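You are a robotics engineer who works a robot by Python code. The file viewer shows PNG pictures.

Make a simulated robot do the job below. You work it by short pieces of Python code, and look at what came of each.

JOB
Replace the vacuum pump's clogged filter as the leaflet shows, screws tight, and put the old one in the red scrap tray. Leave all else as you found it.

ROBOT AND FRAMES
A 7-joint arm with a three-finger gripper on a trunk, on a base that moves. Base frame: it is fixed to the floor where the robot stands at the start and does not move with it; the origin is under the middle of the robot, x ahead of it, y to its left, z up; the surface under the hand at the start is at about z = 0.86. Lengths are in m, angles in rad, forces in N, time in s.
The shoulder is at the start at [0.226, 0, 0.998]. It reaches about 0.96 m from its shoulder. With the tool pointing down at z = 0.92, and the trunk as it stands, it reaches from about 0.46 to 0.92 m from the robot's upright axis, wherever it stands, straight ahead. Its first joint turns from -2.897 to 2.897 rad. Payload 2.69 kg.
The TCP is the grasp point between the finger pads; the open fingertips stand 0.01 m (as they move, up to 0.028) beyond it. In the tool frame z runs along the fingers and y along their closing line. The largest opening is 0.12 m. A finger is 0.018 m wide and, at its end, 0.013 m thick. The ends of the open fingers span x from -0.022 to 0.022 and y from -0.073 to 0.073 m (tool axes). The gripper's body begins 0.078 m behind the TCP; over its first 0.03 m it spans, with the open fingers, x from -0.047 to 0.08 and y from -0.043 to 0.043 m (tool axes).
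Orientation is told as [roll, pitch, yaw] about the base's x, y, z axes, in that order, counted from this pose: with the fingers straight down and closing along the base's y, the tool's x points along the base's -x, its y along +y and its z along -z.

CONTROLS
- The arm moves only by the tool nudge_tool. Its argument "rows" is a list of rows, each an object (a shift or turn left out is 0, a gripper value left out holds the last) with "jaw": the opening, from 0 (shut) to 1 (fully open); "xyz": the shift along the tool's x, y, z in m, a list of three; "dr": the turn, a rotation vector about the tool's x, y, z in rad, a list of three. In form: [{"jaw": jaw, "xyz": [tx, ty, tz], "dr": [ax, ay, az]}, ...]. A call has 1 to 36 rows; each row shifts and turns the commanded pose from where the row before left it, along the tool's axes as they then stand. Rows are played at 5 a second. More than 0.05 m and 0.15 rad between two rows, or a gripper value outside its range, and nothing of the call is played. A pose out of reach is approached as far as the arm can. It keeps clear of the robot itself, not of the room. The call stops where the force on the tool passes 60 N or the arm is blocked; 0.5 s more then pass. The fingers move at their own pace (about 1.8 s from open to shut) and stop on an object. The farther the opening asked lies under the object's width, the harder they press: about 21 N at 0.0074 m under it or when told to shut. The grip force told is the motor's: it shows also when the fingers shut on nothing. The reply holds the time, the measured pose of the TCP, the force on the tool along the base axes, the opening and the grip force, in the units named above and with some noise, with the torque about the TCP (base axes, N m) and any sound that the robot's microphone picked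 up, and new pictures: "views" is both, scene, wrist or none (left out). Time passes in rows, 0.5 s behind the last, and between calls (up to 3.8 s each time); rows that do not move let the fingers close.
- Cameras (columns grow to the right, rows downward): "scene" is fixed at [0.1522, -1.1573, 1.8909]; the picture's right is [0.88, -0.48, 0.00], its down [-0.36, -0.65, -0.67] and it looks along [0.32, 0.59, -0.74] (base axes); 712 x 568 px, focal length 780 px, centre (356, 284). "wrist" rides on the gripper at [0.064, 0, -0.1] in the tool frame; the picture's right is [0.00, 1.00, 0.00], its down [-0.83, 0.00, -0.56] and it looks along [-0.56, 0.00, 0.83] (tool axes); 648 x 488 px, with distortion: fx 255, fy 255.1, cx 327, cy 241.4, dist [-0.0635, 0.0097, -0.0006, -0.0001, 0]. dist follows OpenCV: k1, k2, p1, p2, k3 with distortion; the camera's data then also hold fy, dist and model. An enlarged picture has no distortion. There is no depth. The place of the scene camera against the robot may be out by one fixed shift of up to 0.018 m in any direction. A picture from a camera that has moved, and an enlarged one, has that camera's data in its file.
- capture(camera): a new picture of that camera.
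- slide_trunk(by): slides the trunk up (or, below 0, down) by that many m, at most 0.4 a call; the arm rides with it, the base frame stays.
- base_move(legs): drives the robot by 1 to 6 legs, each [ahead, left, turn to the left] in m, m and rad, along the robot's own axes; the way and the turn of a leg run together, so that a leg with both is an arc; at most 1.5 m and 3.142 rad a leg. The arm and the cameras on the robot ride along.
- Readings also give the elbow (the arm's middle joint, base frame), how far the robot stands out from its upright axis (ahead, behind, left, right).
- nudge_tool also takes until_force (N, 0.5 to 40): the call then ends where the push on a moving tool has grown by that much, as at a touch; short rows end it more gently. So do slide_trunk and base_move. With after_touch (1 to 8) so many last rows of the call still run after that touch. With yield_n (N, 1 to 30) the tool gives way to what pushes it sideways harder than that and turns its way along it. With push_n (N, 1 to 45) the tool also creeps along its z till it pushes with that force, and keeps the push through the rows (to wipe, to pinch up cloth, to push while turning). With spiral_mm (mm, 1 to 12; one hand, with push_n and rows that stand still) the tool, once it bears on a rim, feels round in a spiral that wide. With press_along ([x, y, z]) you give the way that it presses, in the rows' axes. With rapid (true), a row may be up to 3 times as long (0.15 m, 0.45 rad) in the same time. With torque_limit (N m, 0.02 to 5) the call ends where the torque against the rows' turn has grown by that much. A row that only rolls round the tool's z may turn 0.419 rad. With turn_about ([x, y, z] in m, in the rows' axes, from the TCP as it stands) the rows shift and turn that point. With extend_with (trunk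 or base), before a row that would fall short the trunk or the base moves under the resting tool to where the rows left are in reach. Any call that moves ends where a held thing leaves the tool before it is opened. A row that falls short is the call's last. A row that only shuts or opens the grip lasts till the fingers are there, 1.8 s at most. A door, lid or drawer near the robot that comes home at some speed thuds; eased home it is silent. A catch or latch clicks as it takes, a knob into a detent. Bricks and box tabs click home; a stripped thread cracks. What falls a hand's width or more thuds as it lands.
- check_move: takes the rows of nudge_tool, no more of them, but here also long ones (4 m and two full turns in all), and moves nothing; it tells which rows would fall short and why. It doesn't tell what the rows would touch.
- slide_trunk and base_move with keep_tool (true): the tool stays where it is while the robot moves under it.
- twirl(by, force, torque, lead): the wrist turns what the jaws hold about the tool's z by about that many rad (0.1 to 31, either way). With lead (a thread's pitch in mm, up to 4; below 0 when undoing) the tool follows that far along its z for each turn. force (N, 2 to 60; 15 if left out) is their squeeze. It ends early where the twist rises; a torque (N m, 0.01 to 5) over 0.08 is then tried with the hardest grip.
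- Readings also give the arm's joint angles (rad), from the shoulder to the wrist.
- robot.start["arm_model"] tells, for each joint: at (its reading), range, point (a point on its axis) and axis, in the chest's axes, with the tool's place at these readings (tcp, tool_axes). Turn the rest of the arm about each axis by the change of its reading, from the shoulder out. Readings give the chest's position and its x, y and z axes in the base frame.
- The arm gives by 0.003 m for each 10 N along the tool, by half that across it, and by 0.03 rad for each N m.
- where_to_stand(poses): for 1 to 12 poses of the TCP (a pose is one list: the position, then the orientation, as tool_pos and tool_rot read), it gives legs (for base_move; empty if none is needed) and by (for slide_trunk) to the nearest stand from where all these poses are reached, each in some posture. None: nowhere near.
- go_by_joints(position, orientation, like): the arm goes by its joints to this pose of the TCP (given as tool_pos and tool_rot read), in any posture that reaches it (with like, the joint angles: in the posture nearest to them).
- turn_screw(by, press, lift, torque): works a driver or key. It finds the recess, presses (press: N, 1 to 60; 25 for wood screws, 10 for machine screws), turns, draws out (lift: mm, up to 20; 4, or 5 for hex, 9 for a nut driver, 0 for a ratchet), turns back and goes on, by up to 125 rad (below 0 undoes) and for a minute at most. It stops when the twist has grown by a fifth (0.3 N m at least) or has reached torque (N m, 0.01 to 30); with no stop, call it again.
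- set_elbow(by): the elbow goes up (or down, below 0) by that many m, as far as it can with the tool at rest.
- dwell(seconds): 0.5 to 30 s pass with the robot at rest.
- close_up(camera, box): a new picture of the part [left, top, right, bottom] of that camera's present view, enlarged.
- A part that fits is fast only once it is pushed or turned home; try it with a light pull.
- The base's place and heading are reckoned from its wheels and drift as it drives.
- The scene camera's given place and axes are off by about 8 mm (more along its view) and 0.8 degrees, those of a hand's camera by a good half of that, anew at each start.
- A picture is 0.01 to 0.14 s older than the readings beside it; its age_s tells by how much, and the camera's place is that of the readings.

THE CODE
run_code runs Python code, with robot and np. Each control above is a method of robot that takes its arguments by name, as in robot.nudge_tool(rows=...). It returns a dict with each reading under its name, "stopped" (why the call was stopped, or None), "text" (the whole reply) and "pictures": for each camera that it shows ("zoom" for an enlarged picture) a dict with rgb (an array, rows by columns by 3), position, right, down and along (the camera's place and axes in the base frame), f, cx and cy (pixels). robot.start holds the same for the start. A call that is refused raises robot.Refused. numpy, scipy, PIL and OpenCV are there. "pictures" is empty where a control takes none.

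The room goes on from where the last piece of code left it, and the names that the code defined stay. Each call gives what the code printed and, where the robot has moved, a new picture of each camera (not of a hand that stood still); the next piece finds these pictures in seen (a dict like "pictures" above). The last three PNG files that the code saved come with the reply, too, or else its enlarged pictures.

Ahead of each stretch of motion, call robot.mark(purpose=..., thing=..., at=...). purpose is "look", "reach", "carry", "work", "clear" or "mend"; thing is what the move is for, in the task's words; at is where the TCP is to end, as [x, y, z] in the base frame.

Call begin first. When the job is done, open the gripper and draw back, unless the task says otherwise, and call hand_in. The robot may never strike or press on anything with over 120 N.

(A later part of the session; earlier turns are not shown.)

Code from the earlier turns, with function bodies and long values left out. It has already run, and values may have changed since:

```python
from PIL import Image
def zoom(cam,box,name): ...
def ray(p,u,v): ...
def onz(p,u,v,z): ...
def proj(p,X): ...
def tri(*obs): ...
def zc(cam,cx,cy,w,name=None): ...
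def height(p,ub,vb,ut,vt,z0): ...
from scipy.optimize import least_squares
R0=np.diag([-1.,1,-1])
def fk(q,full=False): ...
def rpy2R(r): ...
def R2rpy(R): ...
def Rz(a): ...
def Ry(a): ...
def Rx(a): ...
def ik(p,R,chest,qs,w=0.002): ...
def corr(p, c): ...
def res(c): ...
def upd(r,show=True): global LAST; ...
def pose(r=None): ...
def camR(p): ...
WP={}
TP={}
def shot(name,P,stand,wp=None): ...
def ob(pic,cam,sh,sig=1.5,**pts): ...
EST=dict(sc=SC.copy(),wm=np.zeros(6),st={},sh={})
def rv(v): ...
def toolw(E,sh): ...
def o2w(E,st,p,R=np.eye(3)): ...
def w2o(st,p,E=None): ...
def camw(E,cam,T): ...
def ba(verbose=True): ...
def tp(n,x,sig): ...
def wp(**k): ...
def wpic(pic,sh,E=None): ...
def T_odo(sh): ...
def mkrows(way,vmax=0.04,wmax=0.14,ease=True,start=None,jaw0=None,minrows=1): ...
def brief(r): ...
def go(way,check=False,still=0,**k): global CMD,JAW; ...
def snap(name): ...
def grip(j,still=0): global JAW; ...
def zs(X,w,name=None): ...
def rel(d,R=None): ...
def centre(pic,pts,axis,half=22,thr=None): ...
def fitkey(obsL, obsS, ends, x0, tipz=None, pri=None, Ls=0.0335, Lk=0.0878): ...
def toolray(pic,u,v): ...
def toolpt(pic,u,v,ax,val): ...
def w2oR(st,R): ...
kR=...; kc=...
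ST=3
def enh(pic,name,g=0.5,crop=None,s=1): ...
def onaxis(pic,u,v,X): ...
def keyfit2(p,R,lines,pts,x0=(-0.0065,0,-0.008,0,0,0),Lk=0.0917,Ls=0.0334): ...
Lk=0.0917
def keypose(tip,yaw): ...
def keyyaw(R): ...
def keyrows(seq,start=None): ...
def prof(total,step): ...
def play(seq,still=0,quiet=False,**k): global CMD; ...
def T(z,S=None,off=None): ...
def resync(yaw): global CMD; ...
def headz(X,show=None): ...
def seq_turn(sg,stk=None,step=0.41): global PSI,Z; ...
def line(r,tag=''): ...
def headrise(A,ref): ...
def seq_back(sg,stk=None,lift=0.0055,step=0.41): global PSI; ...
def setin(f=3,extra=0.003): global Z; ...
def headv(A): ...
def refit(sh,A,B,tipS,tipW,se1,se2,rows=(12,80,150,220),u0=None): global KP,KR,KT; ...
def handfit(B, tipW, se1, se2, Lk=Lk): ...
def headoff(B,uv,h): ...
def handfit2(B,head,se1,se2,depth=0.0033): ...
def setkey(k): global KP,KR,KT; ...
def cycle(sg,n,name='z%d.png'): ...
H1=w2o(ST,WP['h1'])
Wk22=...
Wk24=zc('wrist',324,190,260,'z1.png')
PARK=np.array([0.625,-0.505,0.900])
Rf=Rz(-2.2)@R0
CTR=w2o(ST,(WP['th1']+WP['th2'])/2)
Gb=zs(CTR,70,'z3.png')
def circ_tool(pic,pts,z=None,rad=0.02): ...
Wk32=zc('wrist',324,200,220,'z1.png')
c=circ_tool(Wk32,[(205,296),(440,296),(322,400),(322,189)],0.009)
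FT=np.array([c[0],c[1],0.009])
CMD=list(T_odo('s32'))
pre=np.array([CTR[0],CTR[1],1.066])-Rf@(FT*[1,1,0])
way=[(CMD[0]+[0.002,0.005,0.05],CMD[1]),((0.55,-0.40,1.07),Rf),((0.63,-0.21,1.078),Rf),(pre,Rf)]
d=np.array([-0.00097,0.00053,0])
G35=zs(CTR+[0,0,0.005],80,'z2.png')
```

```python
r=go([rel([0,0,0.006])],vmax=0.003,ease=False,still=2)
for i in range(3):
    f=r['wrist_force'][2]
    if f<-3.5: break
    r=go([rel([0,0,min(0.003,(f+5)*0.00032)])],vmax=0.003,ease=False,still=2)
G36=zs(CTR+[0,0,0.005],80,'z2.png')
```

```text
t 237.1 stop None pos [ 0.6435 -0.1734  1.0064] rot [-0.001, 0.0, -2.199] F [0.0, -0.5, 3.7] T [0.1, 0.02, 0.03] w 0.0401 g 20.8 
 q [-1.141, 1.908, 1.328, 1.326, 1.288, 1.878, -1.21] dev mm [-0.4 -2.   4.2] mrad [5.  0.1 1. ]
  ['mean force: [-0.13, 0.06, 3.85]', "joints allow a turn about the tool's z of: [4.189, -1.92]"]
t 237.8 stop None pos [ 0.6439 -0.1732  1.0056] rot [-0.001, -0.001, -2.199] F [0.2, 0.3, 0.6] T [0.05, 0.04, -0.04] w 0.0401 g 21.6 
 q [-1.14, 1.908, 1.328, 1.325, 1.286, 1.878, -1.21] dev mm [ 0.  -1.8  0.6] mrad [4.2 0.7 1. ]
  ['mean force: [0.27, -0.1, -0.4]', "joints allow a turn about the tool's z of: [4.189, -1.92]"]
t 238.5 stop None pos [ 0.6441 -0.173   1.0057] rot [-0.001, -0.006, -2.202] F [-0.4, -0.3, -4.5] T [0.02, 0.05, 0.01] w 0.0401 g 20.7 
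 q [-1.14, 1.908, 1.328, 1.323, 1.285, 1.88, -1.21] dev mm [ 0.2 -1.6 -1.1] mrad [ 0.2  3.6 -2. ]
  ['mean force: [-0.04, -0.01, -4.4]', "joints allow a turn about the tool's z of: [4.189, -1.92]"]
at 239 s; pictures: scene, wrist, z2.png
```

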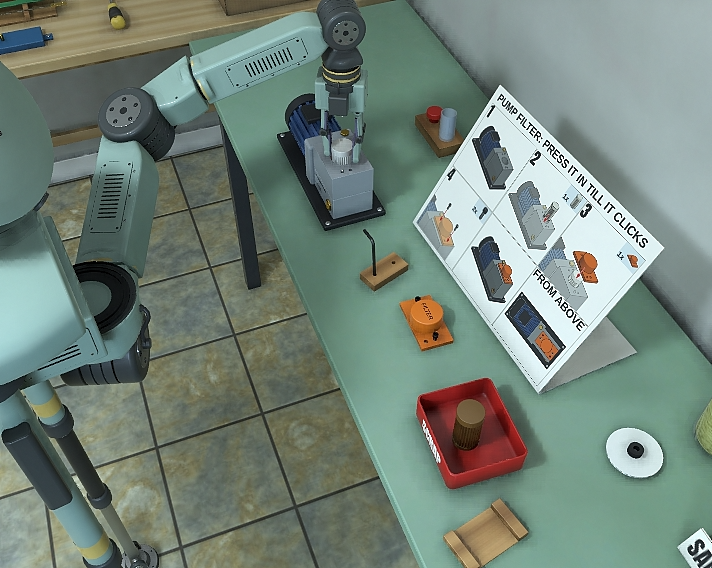

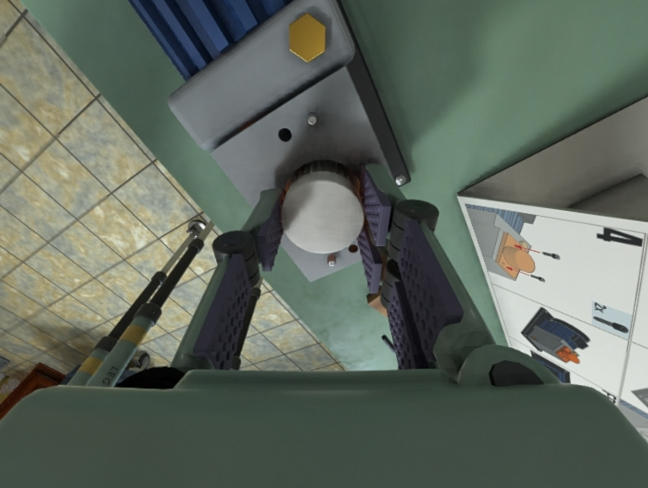

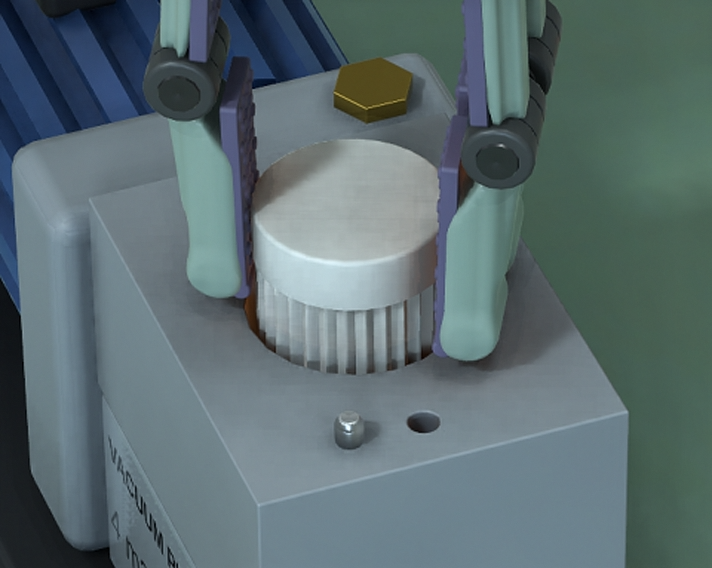

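```python
CMD=[np.array([0.644,-0.173,1.0068]),Rf]
robot.mark(purpose='clear',thing='new filter',at=[0.644,-0.173,1.045])
rows,poses=mkrows([(CMD[0]+[0,0,0.035],CMD[1],0.5)],vmax=0.035,jaw0=0.48)
r=upd(robot.nudge_tool(rows=[dict(jaw=0.48)]+rows),False);JAW=0.5;CMD=list(poses[-1]);brief(r)
G37=zs(CTR+[0,0,0.005],80,'z3.png');print(proj(wpic(G37,None),WP['oldtop']))
Rp=Rz(-1.758)@R0; PG=np.array([0.623,-0.5046,0.900])
robot.mark(purpose='reach',thing='filter cover',at=[float(v) for v in PG])
r=go([((0.64,-0.26,1.045),Rz(-2.1)@R0,0.55),((0.626,-0.45,1.01),Rz(-1.83)@R0,0.64),(PG+[0,0,0.036],Rp,0.66)],vmax=0.04,still=1)
W38=snap('s38');Wk38=zc('wrist',324,170,240,'z1.png');G38=zs(PARK-[0,0,0.03],100,'z2.png')
```

```text
t 240.6 stop None pos [ 0.6435 -0.1731  1.0423] rot [0.007, -0.007, -2.202] F [0.8, 0.3, 0.4] T [0.0, 0.0, -0.01] w 0.0594 g 0.2 
 q [-1.117, 1.958, 1.304, 1.246, 1.26, 1.925, -1.182] dev mm [-0.5 -0.1  0.5] mrad [-9.8 -1.5 -2. ]
  ["joints allow a turn about the tool's z of: [4.189, -1.92]"]
[353.0126 203.7948]
t 243.5 stop None pos [ 0.6225 -0.5042  0.9376] rot [-0.001, -0.007, -1.755] F [0.4, 0.2, 1.5] T [-0.02, -0.02, -0.02] w 0.0783 g 0.0 
 q [-0.724, 1.976, 1.461, 1.707, 1.15, 1.611, -2.4] dev mm [-0.5  0.4  1.6] mrad [-6.7  2.3  3. ]
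  ["joints allow a turn about the tool's z of: [5.411, -0.698]"]
at 244 s; pictures: scene, wrist, z3.png, z1.png, z2.png
```

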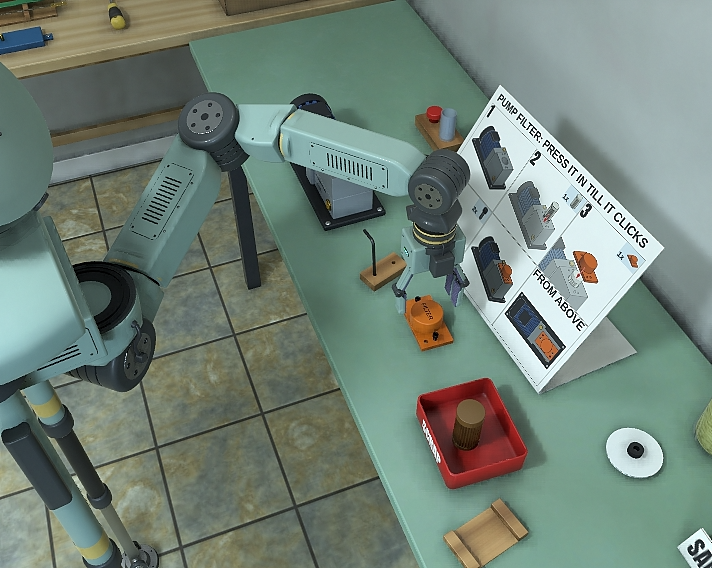

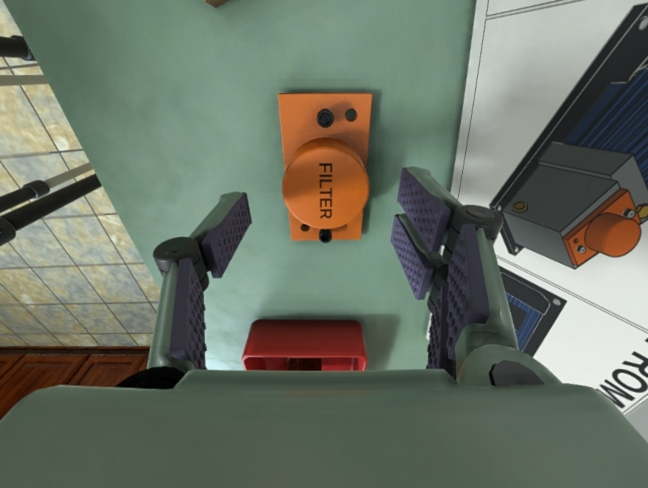

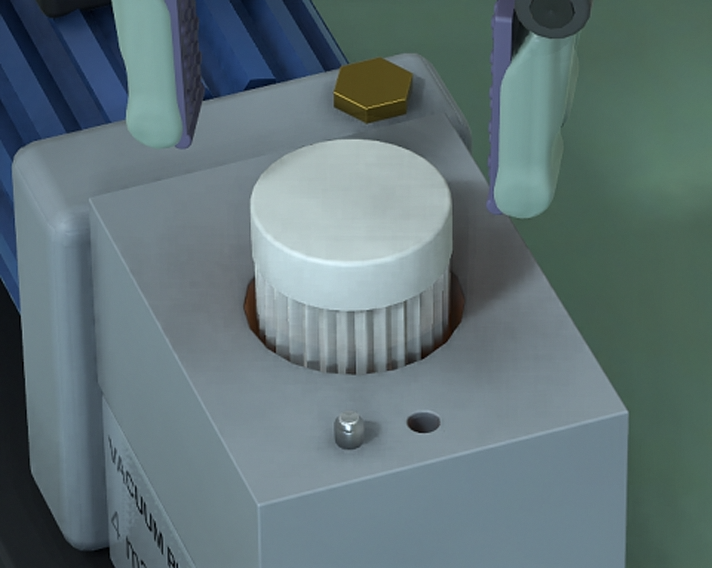

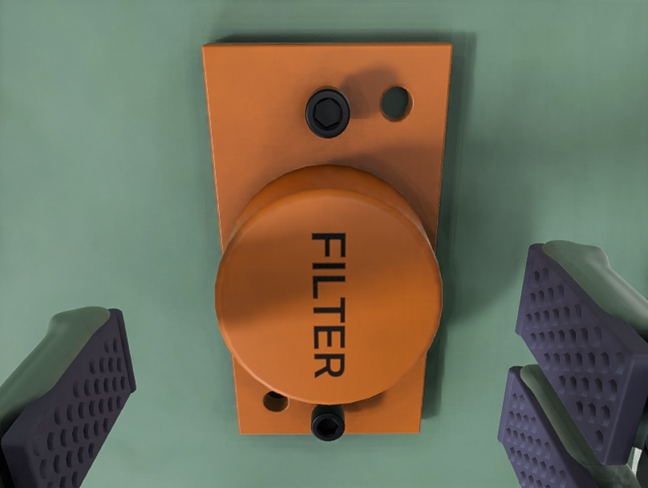

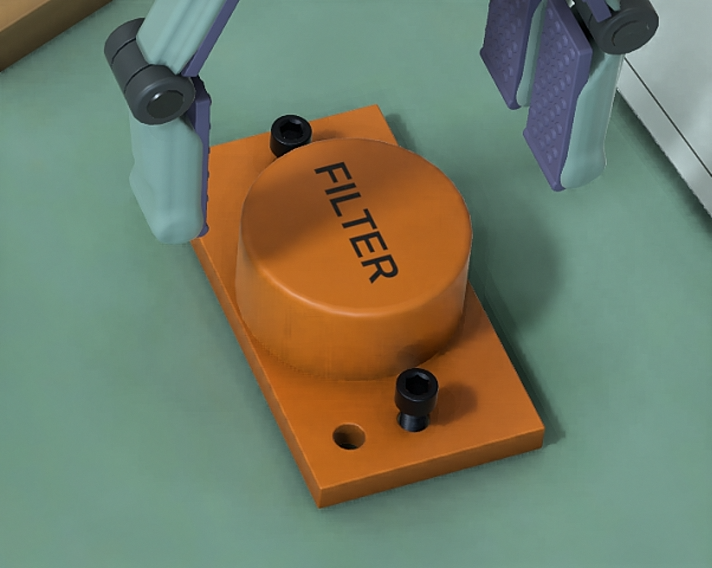

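```python
cc=(WP['th1']+WP['th2'])/2; cc[2]=WP['cA'][2]; cy=np.arctan2(*(WP['th2']-WP['th1'])[1::-1])-np.pi/2
CM={n:Rz(-cy)@(WP[n]-cc) for n in('cA','cB','cC','cD','dw1','dw2')};print(CM,{n:Rz(-cy)@(WP[n]-cc) for n in('pin1','pin2')})
Rct=(Rz(-np.pi/2)@R0).T   # cover axes in the tool frame, nominal
def coverfit(pic,z0,**pts):
    def f(x):
        R=rv(x[3:])@Rct;r=[]
        for n,uv in pts.items():
            o,d=toolray(pic,*uv);r+=list(np.cross(x[:3]+R@CM[n]-o,d))
        return np.r_[r,x[3]*0.01,x[4]*0.01]*1000
    s=least_squares(f,[0,0,z0,0,0,0],x_scale=.001);print('cover in tool',s.x,np.abs(s.fun).max().round(2));return s.x
x=coverfit(Wk38,0.068,cA=(240,433),cB=(420,432),cC=(452,44),cD=(203,45),dw2=(396,104),dw1=(276,399))
x24=coverfit(Wk24,0.032,cA=(227,445),cB=(425,445),cC=(467,23),cD=(175,24),dw2=(401,91))
p,R=T_odo('s38'); CMD=[p,R]; X=p+R@x[:3]; print(X)
Rp=Rz(R2rpy(R@rv([0,0,x[5]]))[2])@R0
r=go([(np.array([X[0],X[1],0.900]),Rp,0.6)],vmax=0.02)
r=grip(0.3)
Wk39=zc('wrist',324,190,260,'z1.png')
```

```text
{'cA': array([-0.0277, -0.0516,  0.    ]), 'cB': array([ 0.028 , -0.0519, -0.    ]), 'cC': array([0.0277, 0.0514, 0.    ]), 'cD': array([-0.0273,  0.0516, -0.    ]), 'dw1': array([-0.0162, -0.0399,  0.0001]), 'dw2': array([0.016 , 0.0397, 0.0002])} {'pin1': array([-0.0161, -0.0398, -0.0019]), 'pin2': array([ 0.0161,  0.0398, -0.0015])}
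cover in tool [ 0.      0.0018  0.0709 -0.001   0.0068 -0.0047] 0.28
cover in tool [-0.      0.0007  0.0324 -0.0057 -0.0062 -0.0049] 0.07
[ 0.6241 -0.5049  0.8667]
t 245.0 stop None pos [ 0.6245 -0.5065  0.9006] rot [0.003, 0.002, -1.756] F [-0.7, -0.2, 0.6] T [0.0, -0.01, -0.01] w 0.0767 g 0.4 
 q [-0.717, 1.927, 1.508, 1.745, 1.211, 1.567, -2.423] dev mm [ 0.4 -1.6  0.6] mrad [ 1.4 -3.3 -8.3]
  ["joints allow a turn about the tool's z of: [5.411, -0.698]"]
t 245.8 stop None pos [ 0.6247 -0.5065  0.9008] rot [0.002, 0.002, -1.756] F [-0.2, 0.3, 0.1] T [0.04, 0.04, 0.06] w 0.0531 g 21.2 
 q [-0.717, 1.927, 1.508, 1.744, 1.211, 1.567, -2.423] dev mm [ 0.6 -1.6  0.8] mrad [ 1.6 -2.3 -8.3]
  ['mean force: [0.13, 0.01, 0.19]', "joints allow a turn about the tool's z of: [5.411, -0.698]"]
at 246 s; pictures: scene, wrist, z1.png
```

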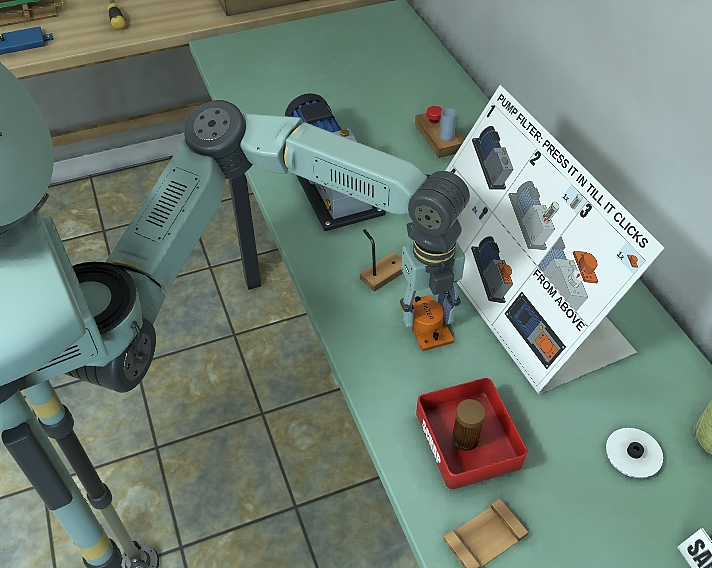

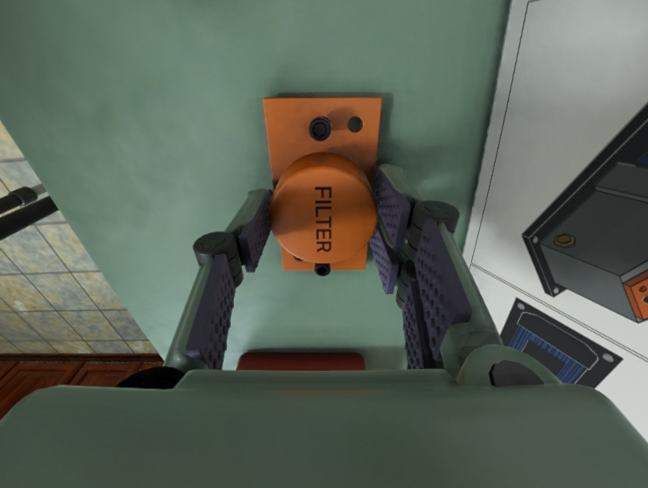

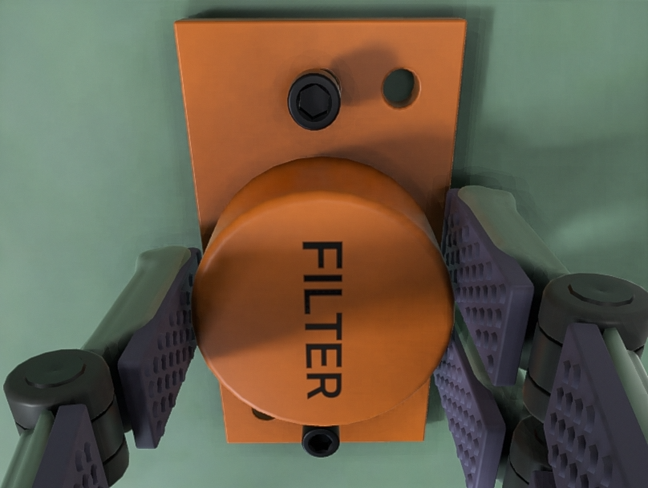

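```python
xc=coverfit(Wk39,0.032,cA=(227,442),cB=(424,441),cC=(466,21),cD=(175,21),dw2=(401.5,88))
CMD=list(pose()); CTR=w2o(ST,(WP['th1']+WP['th2'])/2); cyo=cy-EST['st'][ST][2]
def coverpose(z,xc,d=(0,0,0)):
    R=Rz(cyo)@(rv([0,0,xc[5]])@Rct).T; return np.array([CTR[0],CTR[1],z])+d-R@xc[:3],R
pre,Rc=coverpose(0.979+0.034,xc);print(pre,R2rpy(Rc))
robot.mark(purpose='carry',thing='filter cover',at=[float(v) for v in pre-[0,0,0.034]])
way=[(CMD[0]+[0,0,0.02],Rp),((0.626,-0.485,1.0),Rp),((0.633,-0.36,1.055),Rp),((0.642,-0.21,1.062),Rc),(pre,Rc)]
r=go(way,vmax=0.03,still=1)
W40=snap('s40');Wk40=zc('wrist',324,165,260,'z1.png');G40=zs(CTR+[0,0,0.02],90,'z2.png')
```

```text
cover in tool [ 0.0004  0.0007  0.0333  0.0031 -0.0022 -0.0035] 0.11
[ 0.644  -0.1731  1.0463] [ 0.      0.     -1.7051]
t 249.4 stop None pos [ 0.6451 -0.1731  1.0473] rot [0.003, 0.0, -1.706] F [-0.4, 0.8, 0.2] T [0.0, 0.01, -0.02] w 0.0531 g 20.5 
 q [-1.119, 1.995, 1.344, 1.234, 1.225, 1.906, -1.656] dev mm [1.1 0.  1. ] mrad [-0.4 -3.  -0.9]
  ["joints allow a turn about the tool's z of: [4.712, -1.396]"]
at 249 s; pictures: scene, wrist, z1.png, z2.png
```

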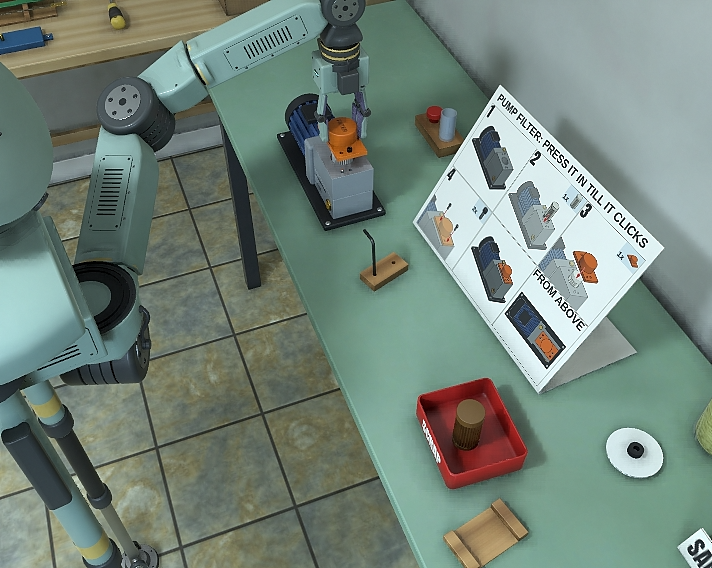

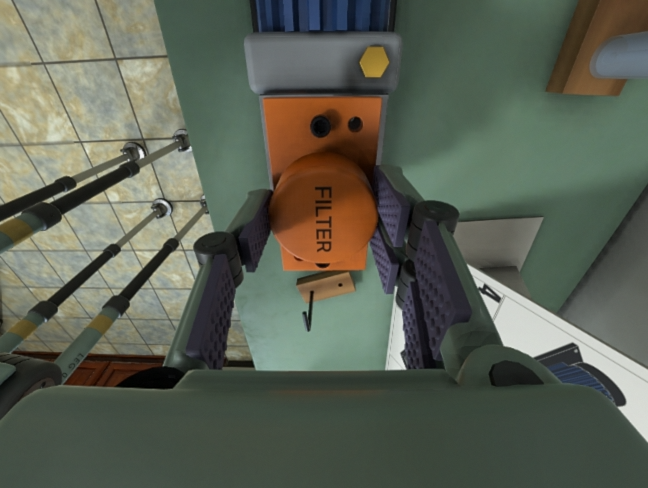

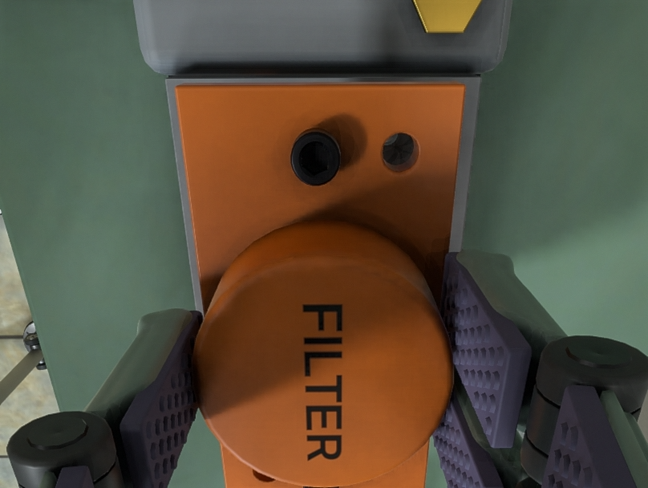

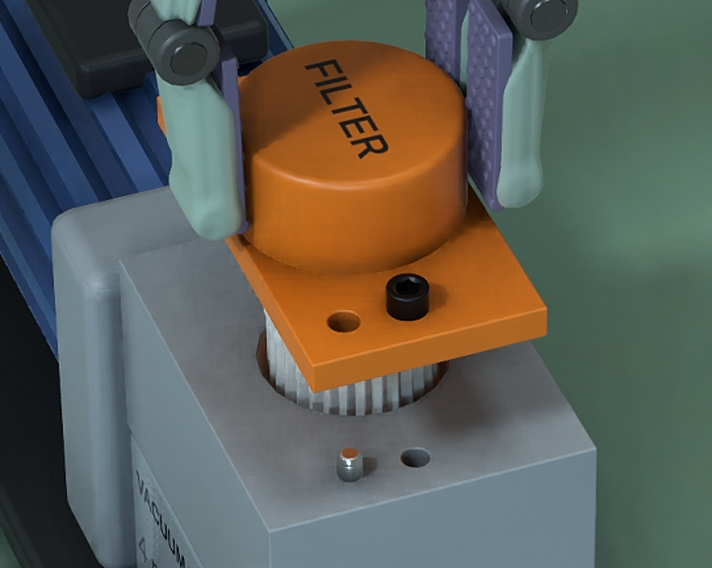

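```python
wp(gC=(0.691,-0.127,0.9715)); ob(Gb,'s',None,1.5,gC=(458,64),th2=(278,149.5),pin2=(358.5,103)); ob(Wk24,'w','s24',1.5,gC=(515,19))
ob(Wk40,'w','s40',1.5,gD=(166,78),gC=(480,78))
for n in CM: tp('k'+n,xc[:3]+rv(xc[3:])@Rct@CM[n],[.0003,.0003,.0006])
ob(Wk40,'w','s40',1.5,kcD=(176,85),kcC=(465,85),kdw2=(400.5,152))
ob(G40,'s','s40',1.5,kcA=(313,366),kcB=(547,306),kdw1=(344,321))
ba()
p,R=T_odo('s40')
e1=w2o(ST,WP['pin1'])-(p+R@TP['kdw1']['x']); e2=w2o(ST,WP['pin2'])-(p+R@TP['kdw2']['x']); print(e1*1000,e2*1000,EST['sh']['s40'])
```

```text
rms 0.29 0.45 sc [-0.0093  0.0025 -0.0008 -0.0218 -0.0045 -0.0052] wm [-0.0046  0.0005  0.0009 -0.0031  0.0021  0.0002] st {1: array([ 0.0007, -0.0009,  0.0017]), 2: array([-0.0003, -0.0016,  0.0004]), 3: array([ 0.0009, -0.0005,  0.0039])}
bad []
[  0.1809  -1.2779 -37.1556] [  0.1917  -1.3604 -36.7699] [ 0.0002  0.     -0.0003 -0.0005  0.0007  0.0002]
at 249 s; pictures: none, as the robot has not moved
```

```python
d=(e1+e2)/2; d[2]=0
r=go([rel(d+[0,0,-0.005]),rel(d+[0,0,-0.0245])],vmax=0.005,ease=False,until_force=4,still=1)
W41=snap('s41');Wk41=zc('wrist',324,165,260,'z1.png');G41=zs(CTR+[0,0,0.02],90,'z2.png')
```

```text
t 250.8 stop None pos [ 0.6433 -0.1724  1.0227] rot [0.003, 0.002, -1.706] F [0.5, 0.2, -0.6] T [0.04, 0.03, 0.01] w 0.0531 g 21.2 
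 q [-1.14, 1.951, 1.342, 1.299, 1.251, 1.876, -1.688] dev mm [-0.9  2.1  0.9] mrad [ 1.6 -3.2 -0.9]
  ["joints allow a turn about the tool's z of: [4.712, -1.396]"]
at 251 s; pictures: scene, wrist, z1.png, z2.png
```

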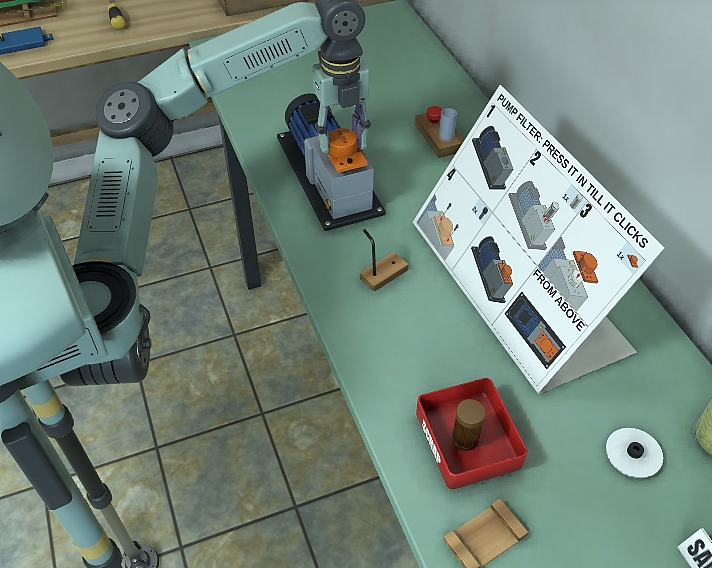

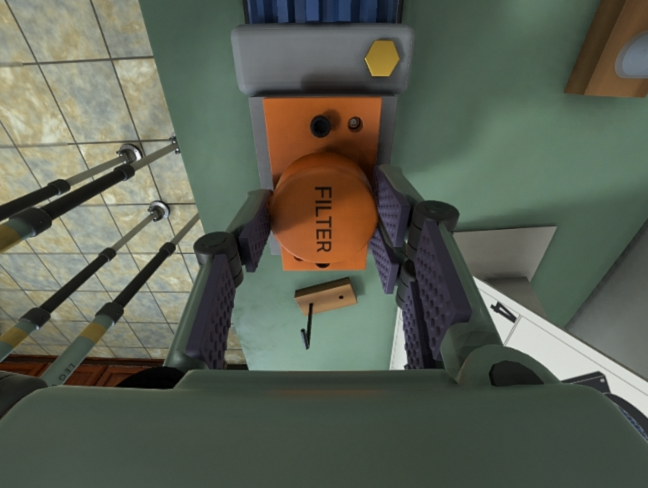

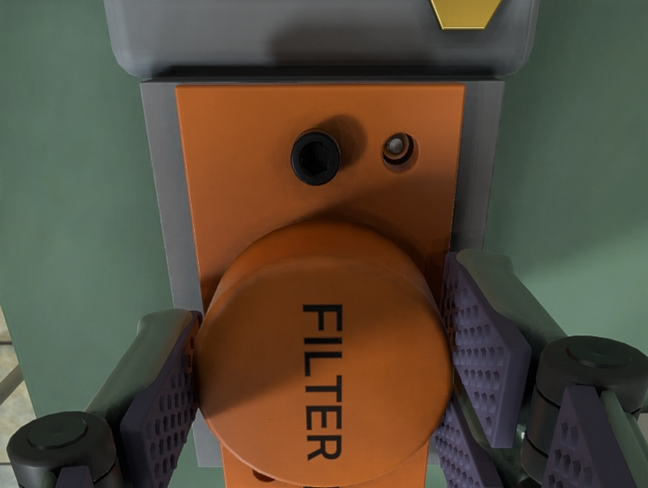

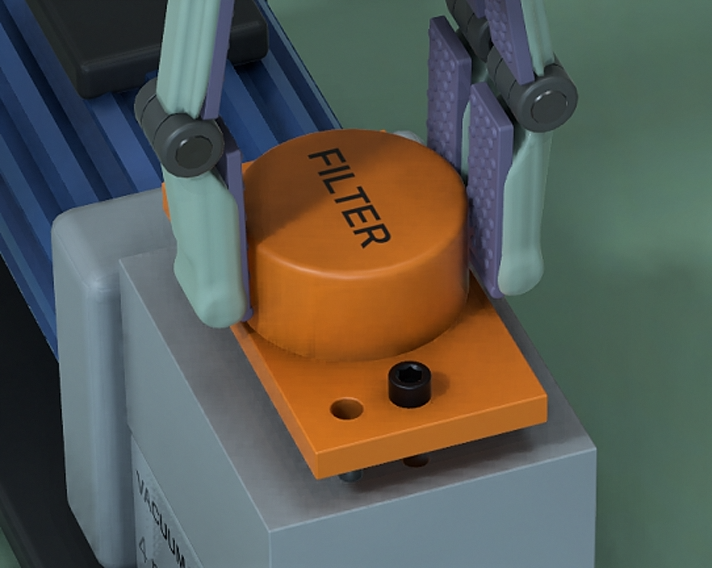

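```python
ob(Wk41,'w','s41',1.5,gD=(140,82),gC=(504,81),gA=(198,467),pin2=(396,146),kcD=(176,85),kcC=(465,85))
ob(G41,'s','s41',1.5,kcA=(316,454),kcB=(547,394),kdw1=(346.5,409))
ba()
p,R=T_odo('s41')
e1=w2o(ST,WP['pin1'])-(p+R@TP['kdw1']['x']); e2=w2o(ST,WP['pin2'])-(p+R@TP['kdw2']['x']); print(e1*1000,e2*1000,EST['sh']['s41'])
d=(e1+e2)/2; d[2]=0
if np.linalg.norm(d)<0.0015:
    r=go([rel(d+[0,0,-0.001]),rel(d+[0,0,-0.014])],vmax=0.002,ease=False,until_force=5)
    Wk42=zc('wrist',324,165,260,'z1.png');G42=zs(CTR+[0,0,0.02],90,'z2.png')
```

```text
rms 0.29 0.44 sc [-0.0094  0.0026 -0.0008 -0.0218 -0.0045 -0.0051] wm [-0.0046  0.0006  0.0009 -0.0032  0.0021  0.0002] st {1: array([ 0.0007, -0.0009,  0.0017]), 2: array([-0.0004, -0.0016,  0.0004]), 3: array([ 0.0008, -0.0004,  0.0038])}
bad []
[  0.2762  -0.5812 -12.5668] [  0.2809  -0.6347 -12.2743] [-0.0001 -0.0001 -0.0003  0.      0.0002  0.0004]
t 253.0 stop stopped in row 8: the force on the tool changed by as much as was asked; the commanded pose now lies on the row's line, as far along as the tool got pos [ 0.6437 -0.1737  1.0136] rot [0.003, 0.002, -1.706] F [1.4, 0.2, -0.9] T [0.03, -0.05, 0.04] w 0.0531 g 20.6 
 q [-1.145, 1.939, 1.349, 1.319, 1.257, 1.861, -1.696] dev mm [0. 0. 0.] mrad [0. 0. 0.]
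  ["joints allow a turn about the tool's z of: [4.712, -1.396]", "stopped in row 8: the force on the tool changed by as much as was asked; the commanded pose now lies on the row's line, as far along as the tool got"]
at 253 s; pictures: scene, wrist, z1.png, z2.png
```

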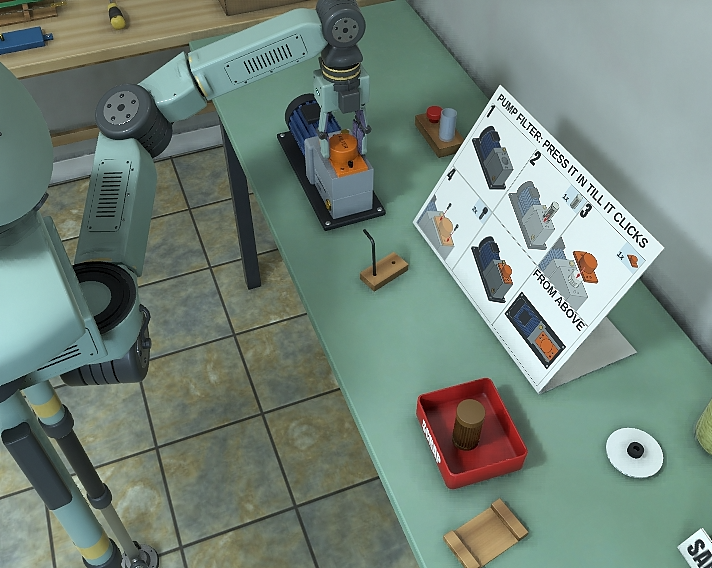

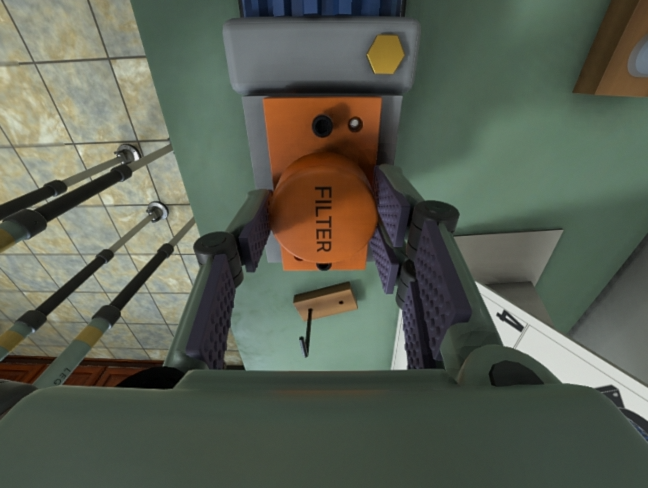

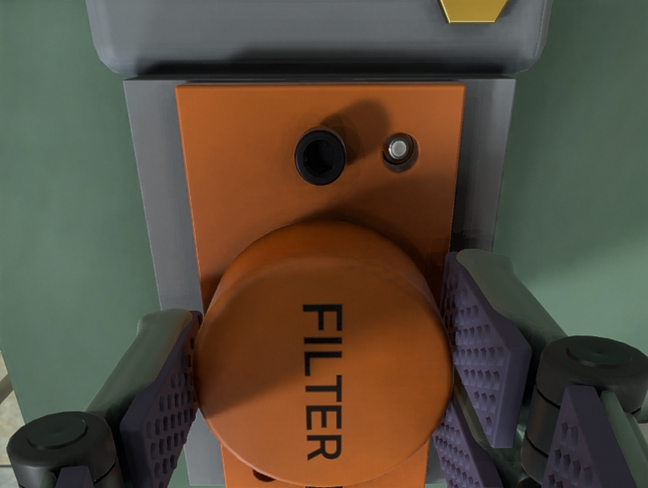

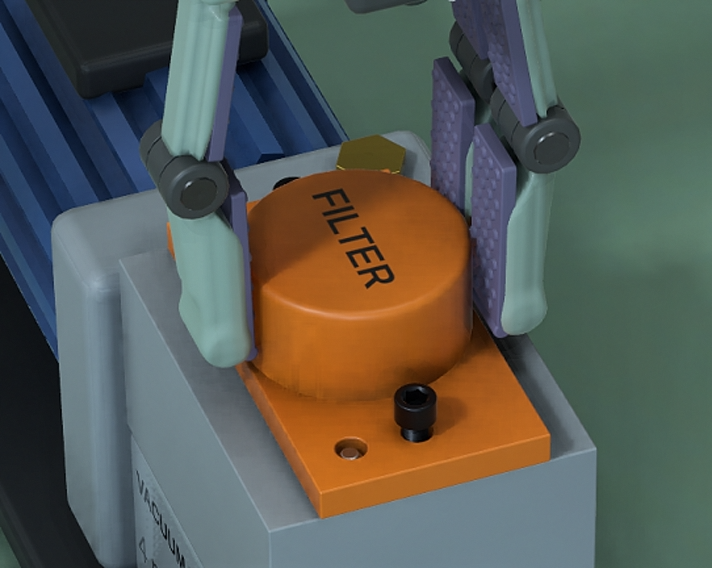

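```python
robot.mark(purpose='clear',thing='filter cover',at=[float(v) for v in CMD[0]+[0,0,0.035]])
rows,poses=mkrows([(CMD[0]+[0,0,0.035],CMD[1],0.62)],vmax=0.035,jaw0=0.6)
r=upd(robot.nudge_tool(rows=[dict(jaw=0.6)]+rows),False);JAW=0.62;CMD=list(poses[-1]);brief(r)
W43=snap('s43');Wk43=zc('wrist',324,168,240);A43=zc('wrist',322,117,60);B43=zc('wrist',322,236,60);G43=zs(CTR+[0,0,0.005],70,'z2.png');K43=zs(H1+[0,0,0.045],90,'z3.png');Wkk43=zc('wrist',315,305,100)
im=np.concatenate([A43['rgb'],B43['rgb']],1); Image.fromarray((255*(im/255.)**0.5).astype(np.uint8)).save('z1.png')
```

```text
t 254.7 stop None pos [ 0.6429 -0.1728  1.0487] rot [0.005, 0.0, -1.704] F [0.2, 0.1, -0.5] T [0.01, -0.02, 0.01] w 0.0741 g 0.1 
 q [-1.119, 1.988, 1.33, 1.241, 1.232, 1.913, -1.669] dev mm [-0.8  0.9  0.1] mrad [-2.2 -1.7  2. ]
  ["joints allow a turn about the tool's z of: [4.712, -1.396]"]
at 255 s; pictures: scene, wrist, z2.png, z3.png, z1.png
```

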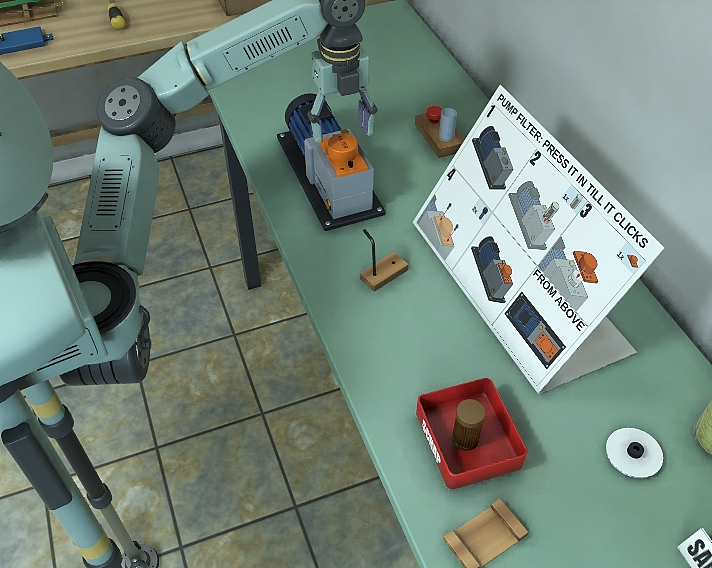

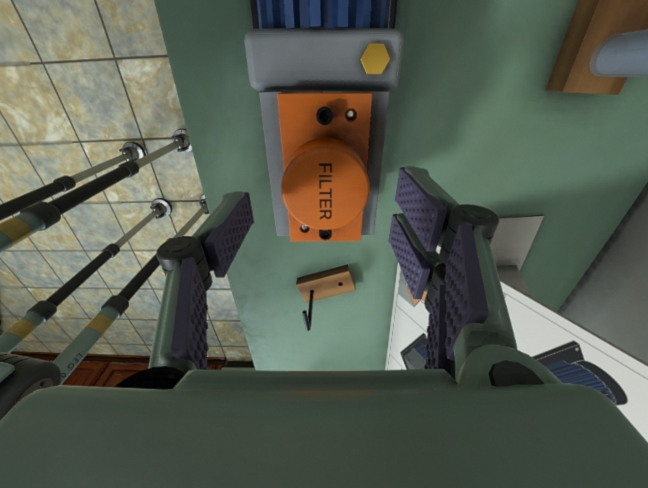

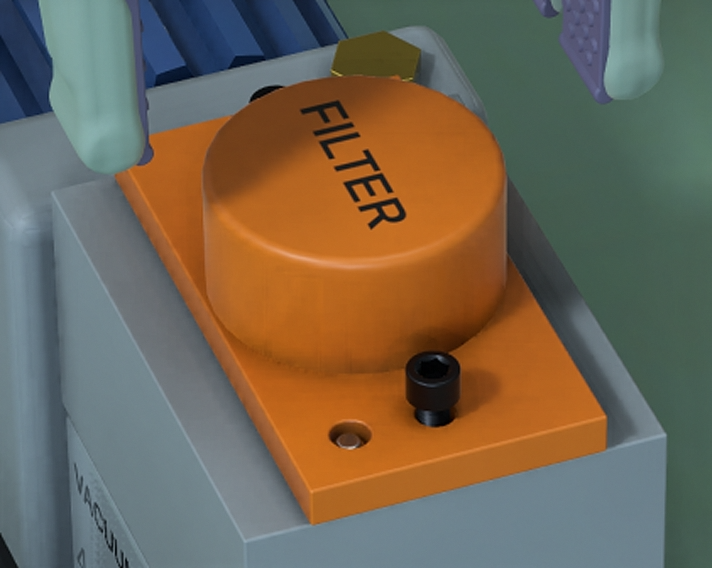

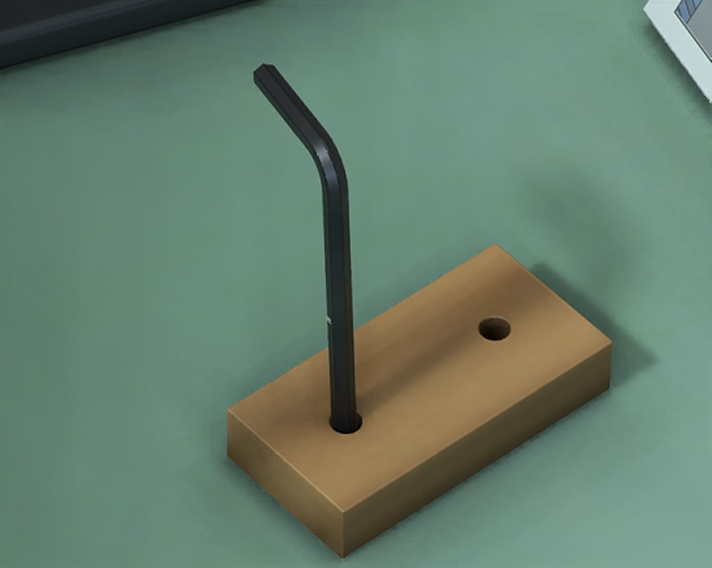

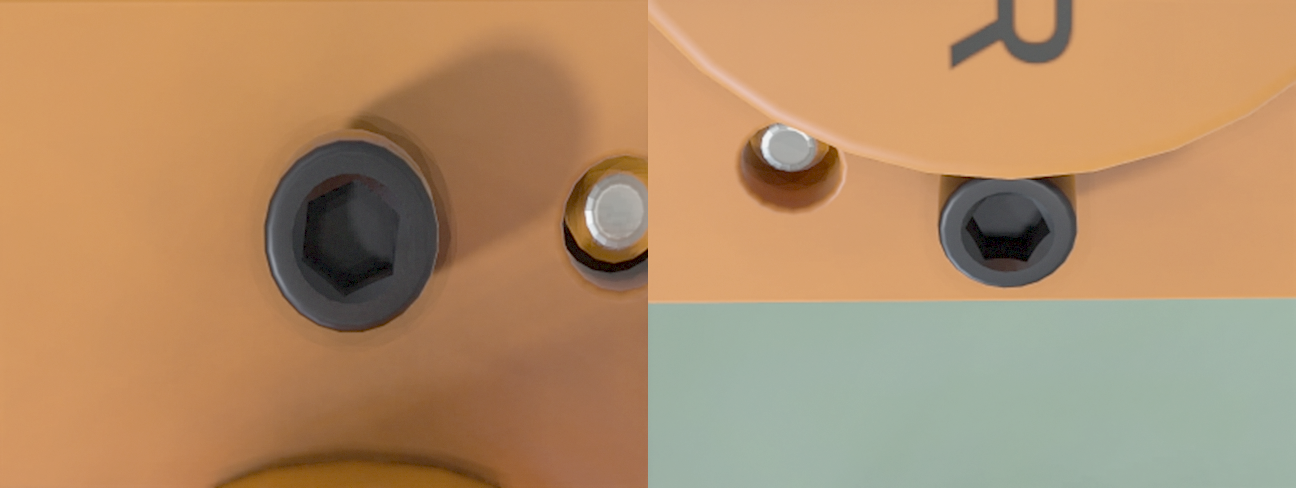

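```python
ob(A43,'w','s43',2,pin2=(616,208));ob(B43,'w','s43',2,pin1=(789-648,146))
Image.fromarray(Wk43['rgb']).save('z1.png');Image.fromarray(Wkk43['rgb']).save('z2.png')
ba()
Aw=wpic(A43,'s43');Bw=wpic(B43,'s43');Gs=wpic(G43,None)
h1,e=tri((Gs,433,368),(Bw,1008-648,233));print('head1',w2o(ST,h1),e,w2o(ST,WP['th1']))
h2=onz(Aw,351,236,h1[2]);print('head2',w2o(ST,h2),w2o(ST,WP['th2']))
def hexang(pic,pts,z,c):
    a=[np.arctan2(*(onz(pic,u,v,z)-c)[1::-1]) for u,v in pts]; return np.angle(np.mean(np.exp(6j*np.array(a))))/6,np.degrees(a)%60
print(hexang(Aw,[(355,180),(345,296),(399,215),(393,274),(302,258),(308,199)],h1[2]-0.0005,h2))
print(hexang(Bw,[(965-648,229),(1051-648,229),(986-648,258),(1028-648,258)],h1[2]-0.0005,onz(Bw,360,230,h1[2]-0.0005)))
```

```text
rms 0.3 0.45 sc [-0.0094  0.0027 -0.0009 -0.0218 -0.0045 -0.0051] wm [-0.0046  0.0006  0.0011 -0.0032  0.0021  0.0002] st {1: array([ 0.0008, -0.0009,  0.0021]), 2: array([-0.0004, -0.0017,  0.0004]), 3: array([ 0.0007, -0.0005,  0.0034])}
bad []
head1 [ 0.6395 -0.2128  0.9892] [0.0001, 0.0001] [ 0.6396 -0.2125  0.9713]
head2 [ 0.6502 -0.1333  0.9892] [ 0.6501 -0.1335  0.9713]
(np.float64(0.26064395602748663), array([17.5562, 16.0028, 12.7504, 12.2024, 15.5792, 15.4915]))
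(np.float64(-0.1463375099623463), array([50.6156, 53.7647, 48.6495, 53.4115]))
at 255 s; pictures: z1.png, z2.png
```

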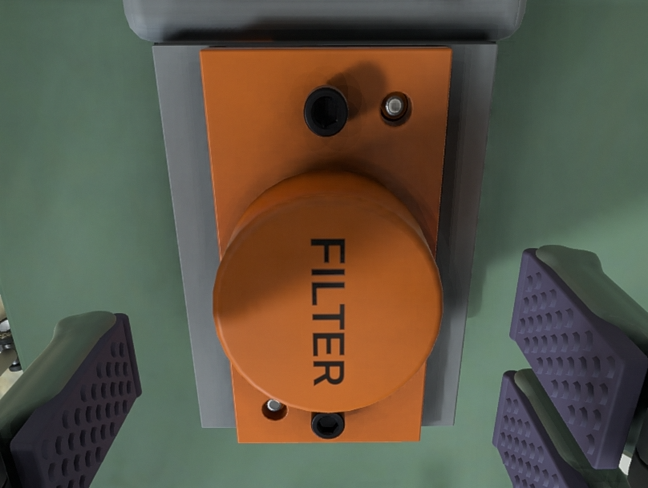

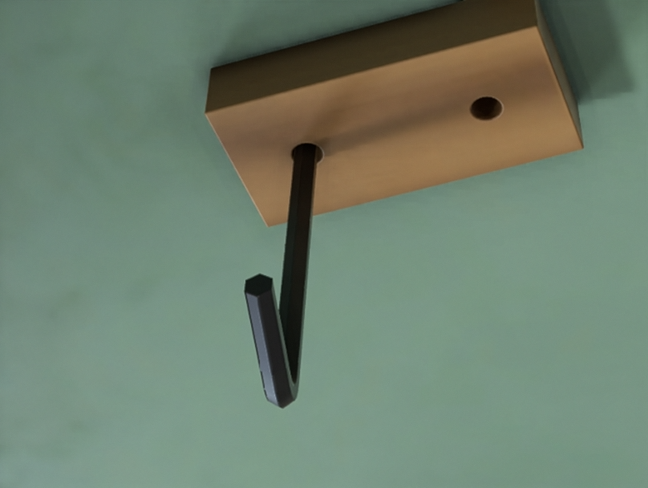

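```python
HEX1=-0.146-EST['st'][ST][2];HEX2=0.261-EST['st'][ST][2];HD1=w2o(ST,h1);HD2=w2o(ST,h2)
ob(Wk43,'w','s43',1.5,gA=(201,428),gB=(455,425),gC=(497,43),gD=(153,44));ob(Wkk43,'w','s43',1.5,h2=(486,108.5),hA=(205,114),hB=(269,226),hC=(584,148),hD=(538,25));ba(False)
Ks=wpic(K43,None);Kw=wpic(Wkk43,'s43');K2=wpic(Wk22,'s22')
sl=centre(K43,[(343,400),(341,350),(338,260),(336,210)],0,19);ss=centre(K43,[(300,117),(285,97)],0,24);wl=centre(Wkk43,[(305,170),(301,215),(297,255)],0,19);print(sl,ss,wl)
kc,kR=fitkey([(Ks,*a[:2]) for a in sl]+[(Kw,*a[:2]) for a in wl],[(Ks,*a[:2]) for a in ss]+[(K2,323,80),(K2,323,170),(Kw,266,330)],[(Ks,263,72,'s'),(Kw,259,284,'s'),(K2,323,39,'s')],(kc,kR),pri=lambda c,R,L:[(c+R[:,2]*L)[2]-0.860,(L-0.0917)*0.5],Lk=0.0917)
print(kc,kR,kc+kR[:,2]*Lk,WP['h1'])
kc_o=w2o(ST,kc); kR_o=w2oR(ST,kR)
KX=0.0065;KZ=-0.008
Rg=kR_o@Rz(np.pi); G=kc_o-Rg@np.array([KX,0,KZ]); pre=G-Rg[:,2]*0.05; print(G,R2rpy(Rg))
CMD=list(T_odo('s43'))
way=[((0.63,-0.25,1.055),Rz(-2.7)@R0,0.5),((0.607,-0.345,1.025),Rz(-4.1)@R0,0.3),(pre,Rg,0.22)]
go(way,check=True)
robot.mark(purpose='reach',thing='hex key',at=[float(v) for v in G])
r=go(way,still=1)
W44=snap('s44'); Wk44=zc('wrist',324,200,200,'z1.png'); G44=zs(H1+[0,0,0.07],130,'z2.png')
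```

```text
[[343.3341 400.5     25.0871]
 [341.4202 350.5     25.3302]
 [337.9552 260.5     25.7316]
 [336.0722 210.5     25.9297]] [[298.9461 117.5     33.6827]
 [282.8941  97.5     33.405 ]] [[304.1482 170.5     22.5251]
 [299.834  215.5     23.201 ]
 [296.4083 255.5     24.2483]]
res mm [ 0.07  0.03 -0.03 -0.06  0.02  0.06  0.    0.13  0.14 -0.24 -0.27  0.23  0.26  0.03  0.15  0.01 -0.04  0.04 -0.25 -0.11  0.02 -0.1   0.    0.01
  0.01] Ls 0.03246345770466679 Lk 0.09172164237040656
[ 0.597  -0.3713  0.9514] [[ 0.0328  0.9994  0.0058]
 [ 0.9961 -0.0322 -0.0816]
 [-0.0814  0.0084 -0.9966]] [ 0.5975 -0.3788  0.86  ] [ 0.5976 -0.3795  0.8752]
[ 0.5968 -0.3652  0.9429] [-0.0085  0.0815  1.5349]
23 rows every row is in reach
t 259.8 stop None pos [ 0.5967 -0.3612  0.9923] rot [-0.005, 0.079, 1.535] F [-0.6, 0.1, 0.2] T [-0.01, 0.01, -0.02] w 0.0271 g 0.1 
 q [-1.058, 1.859, 1.208, 1.737, 1.157, 1.808, 0.808] dev mm [ 0.2 -0.1 -0.4] mrad [ 2.6  3.4 -0.2]
  ["joints allow a turn about the tool's z of: [2.269, -3.84]"]
at 260 s; pictures: scene, wrist, z1.png, z2.png
```

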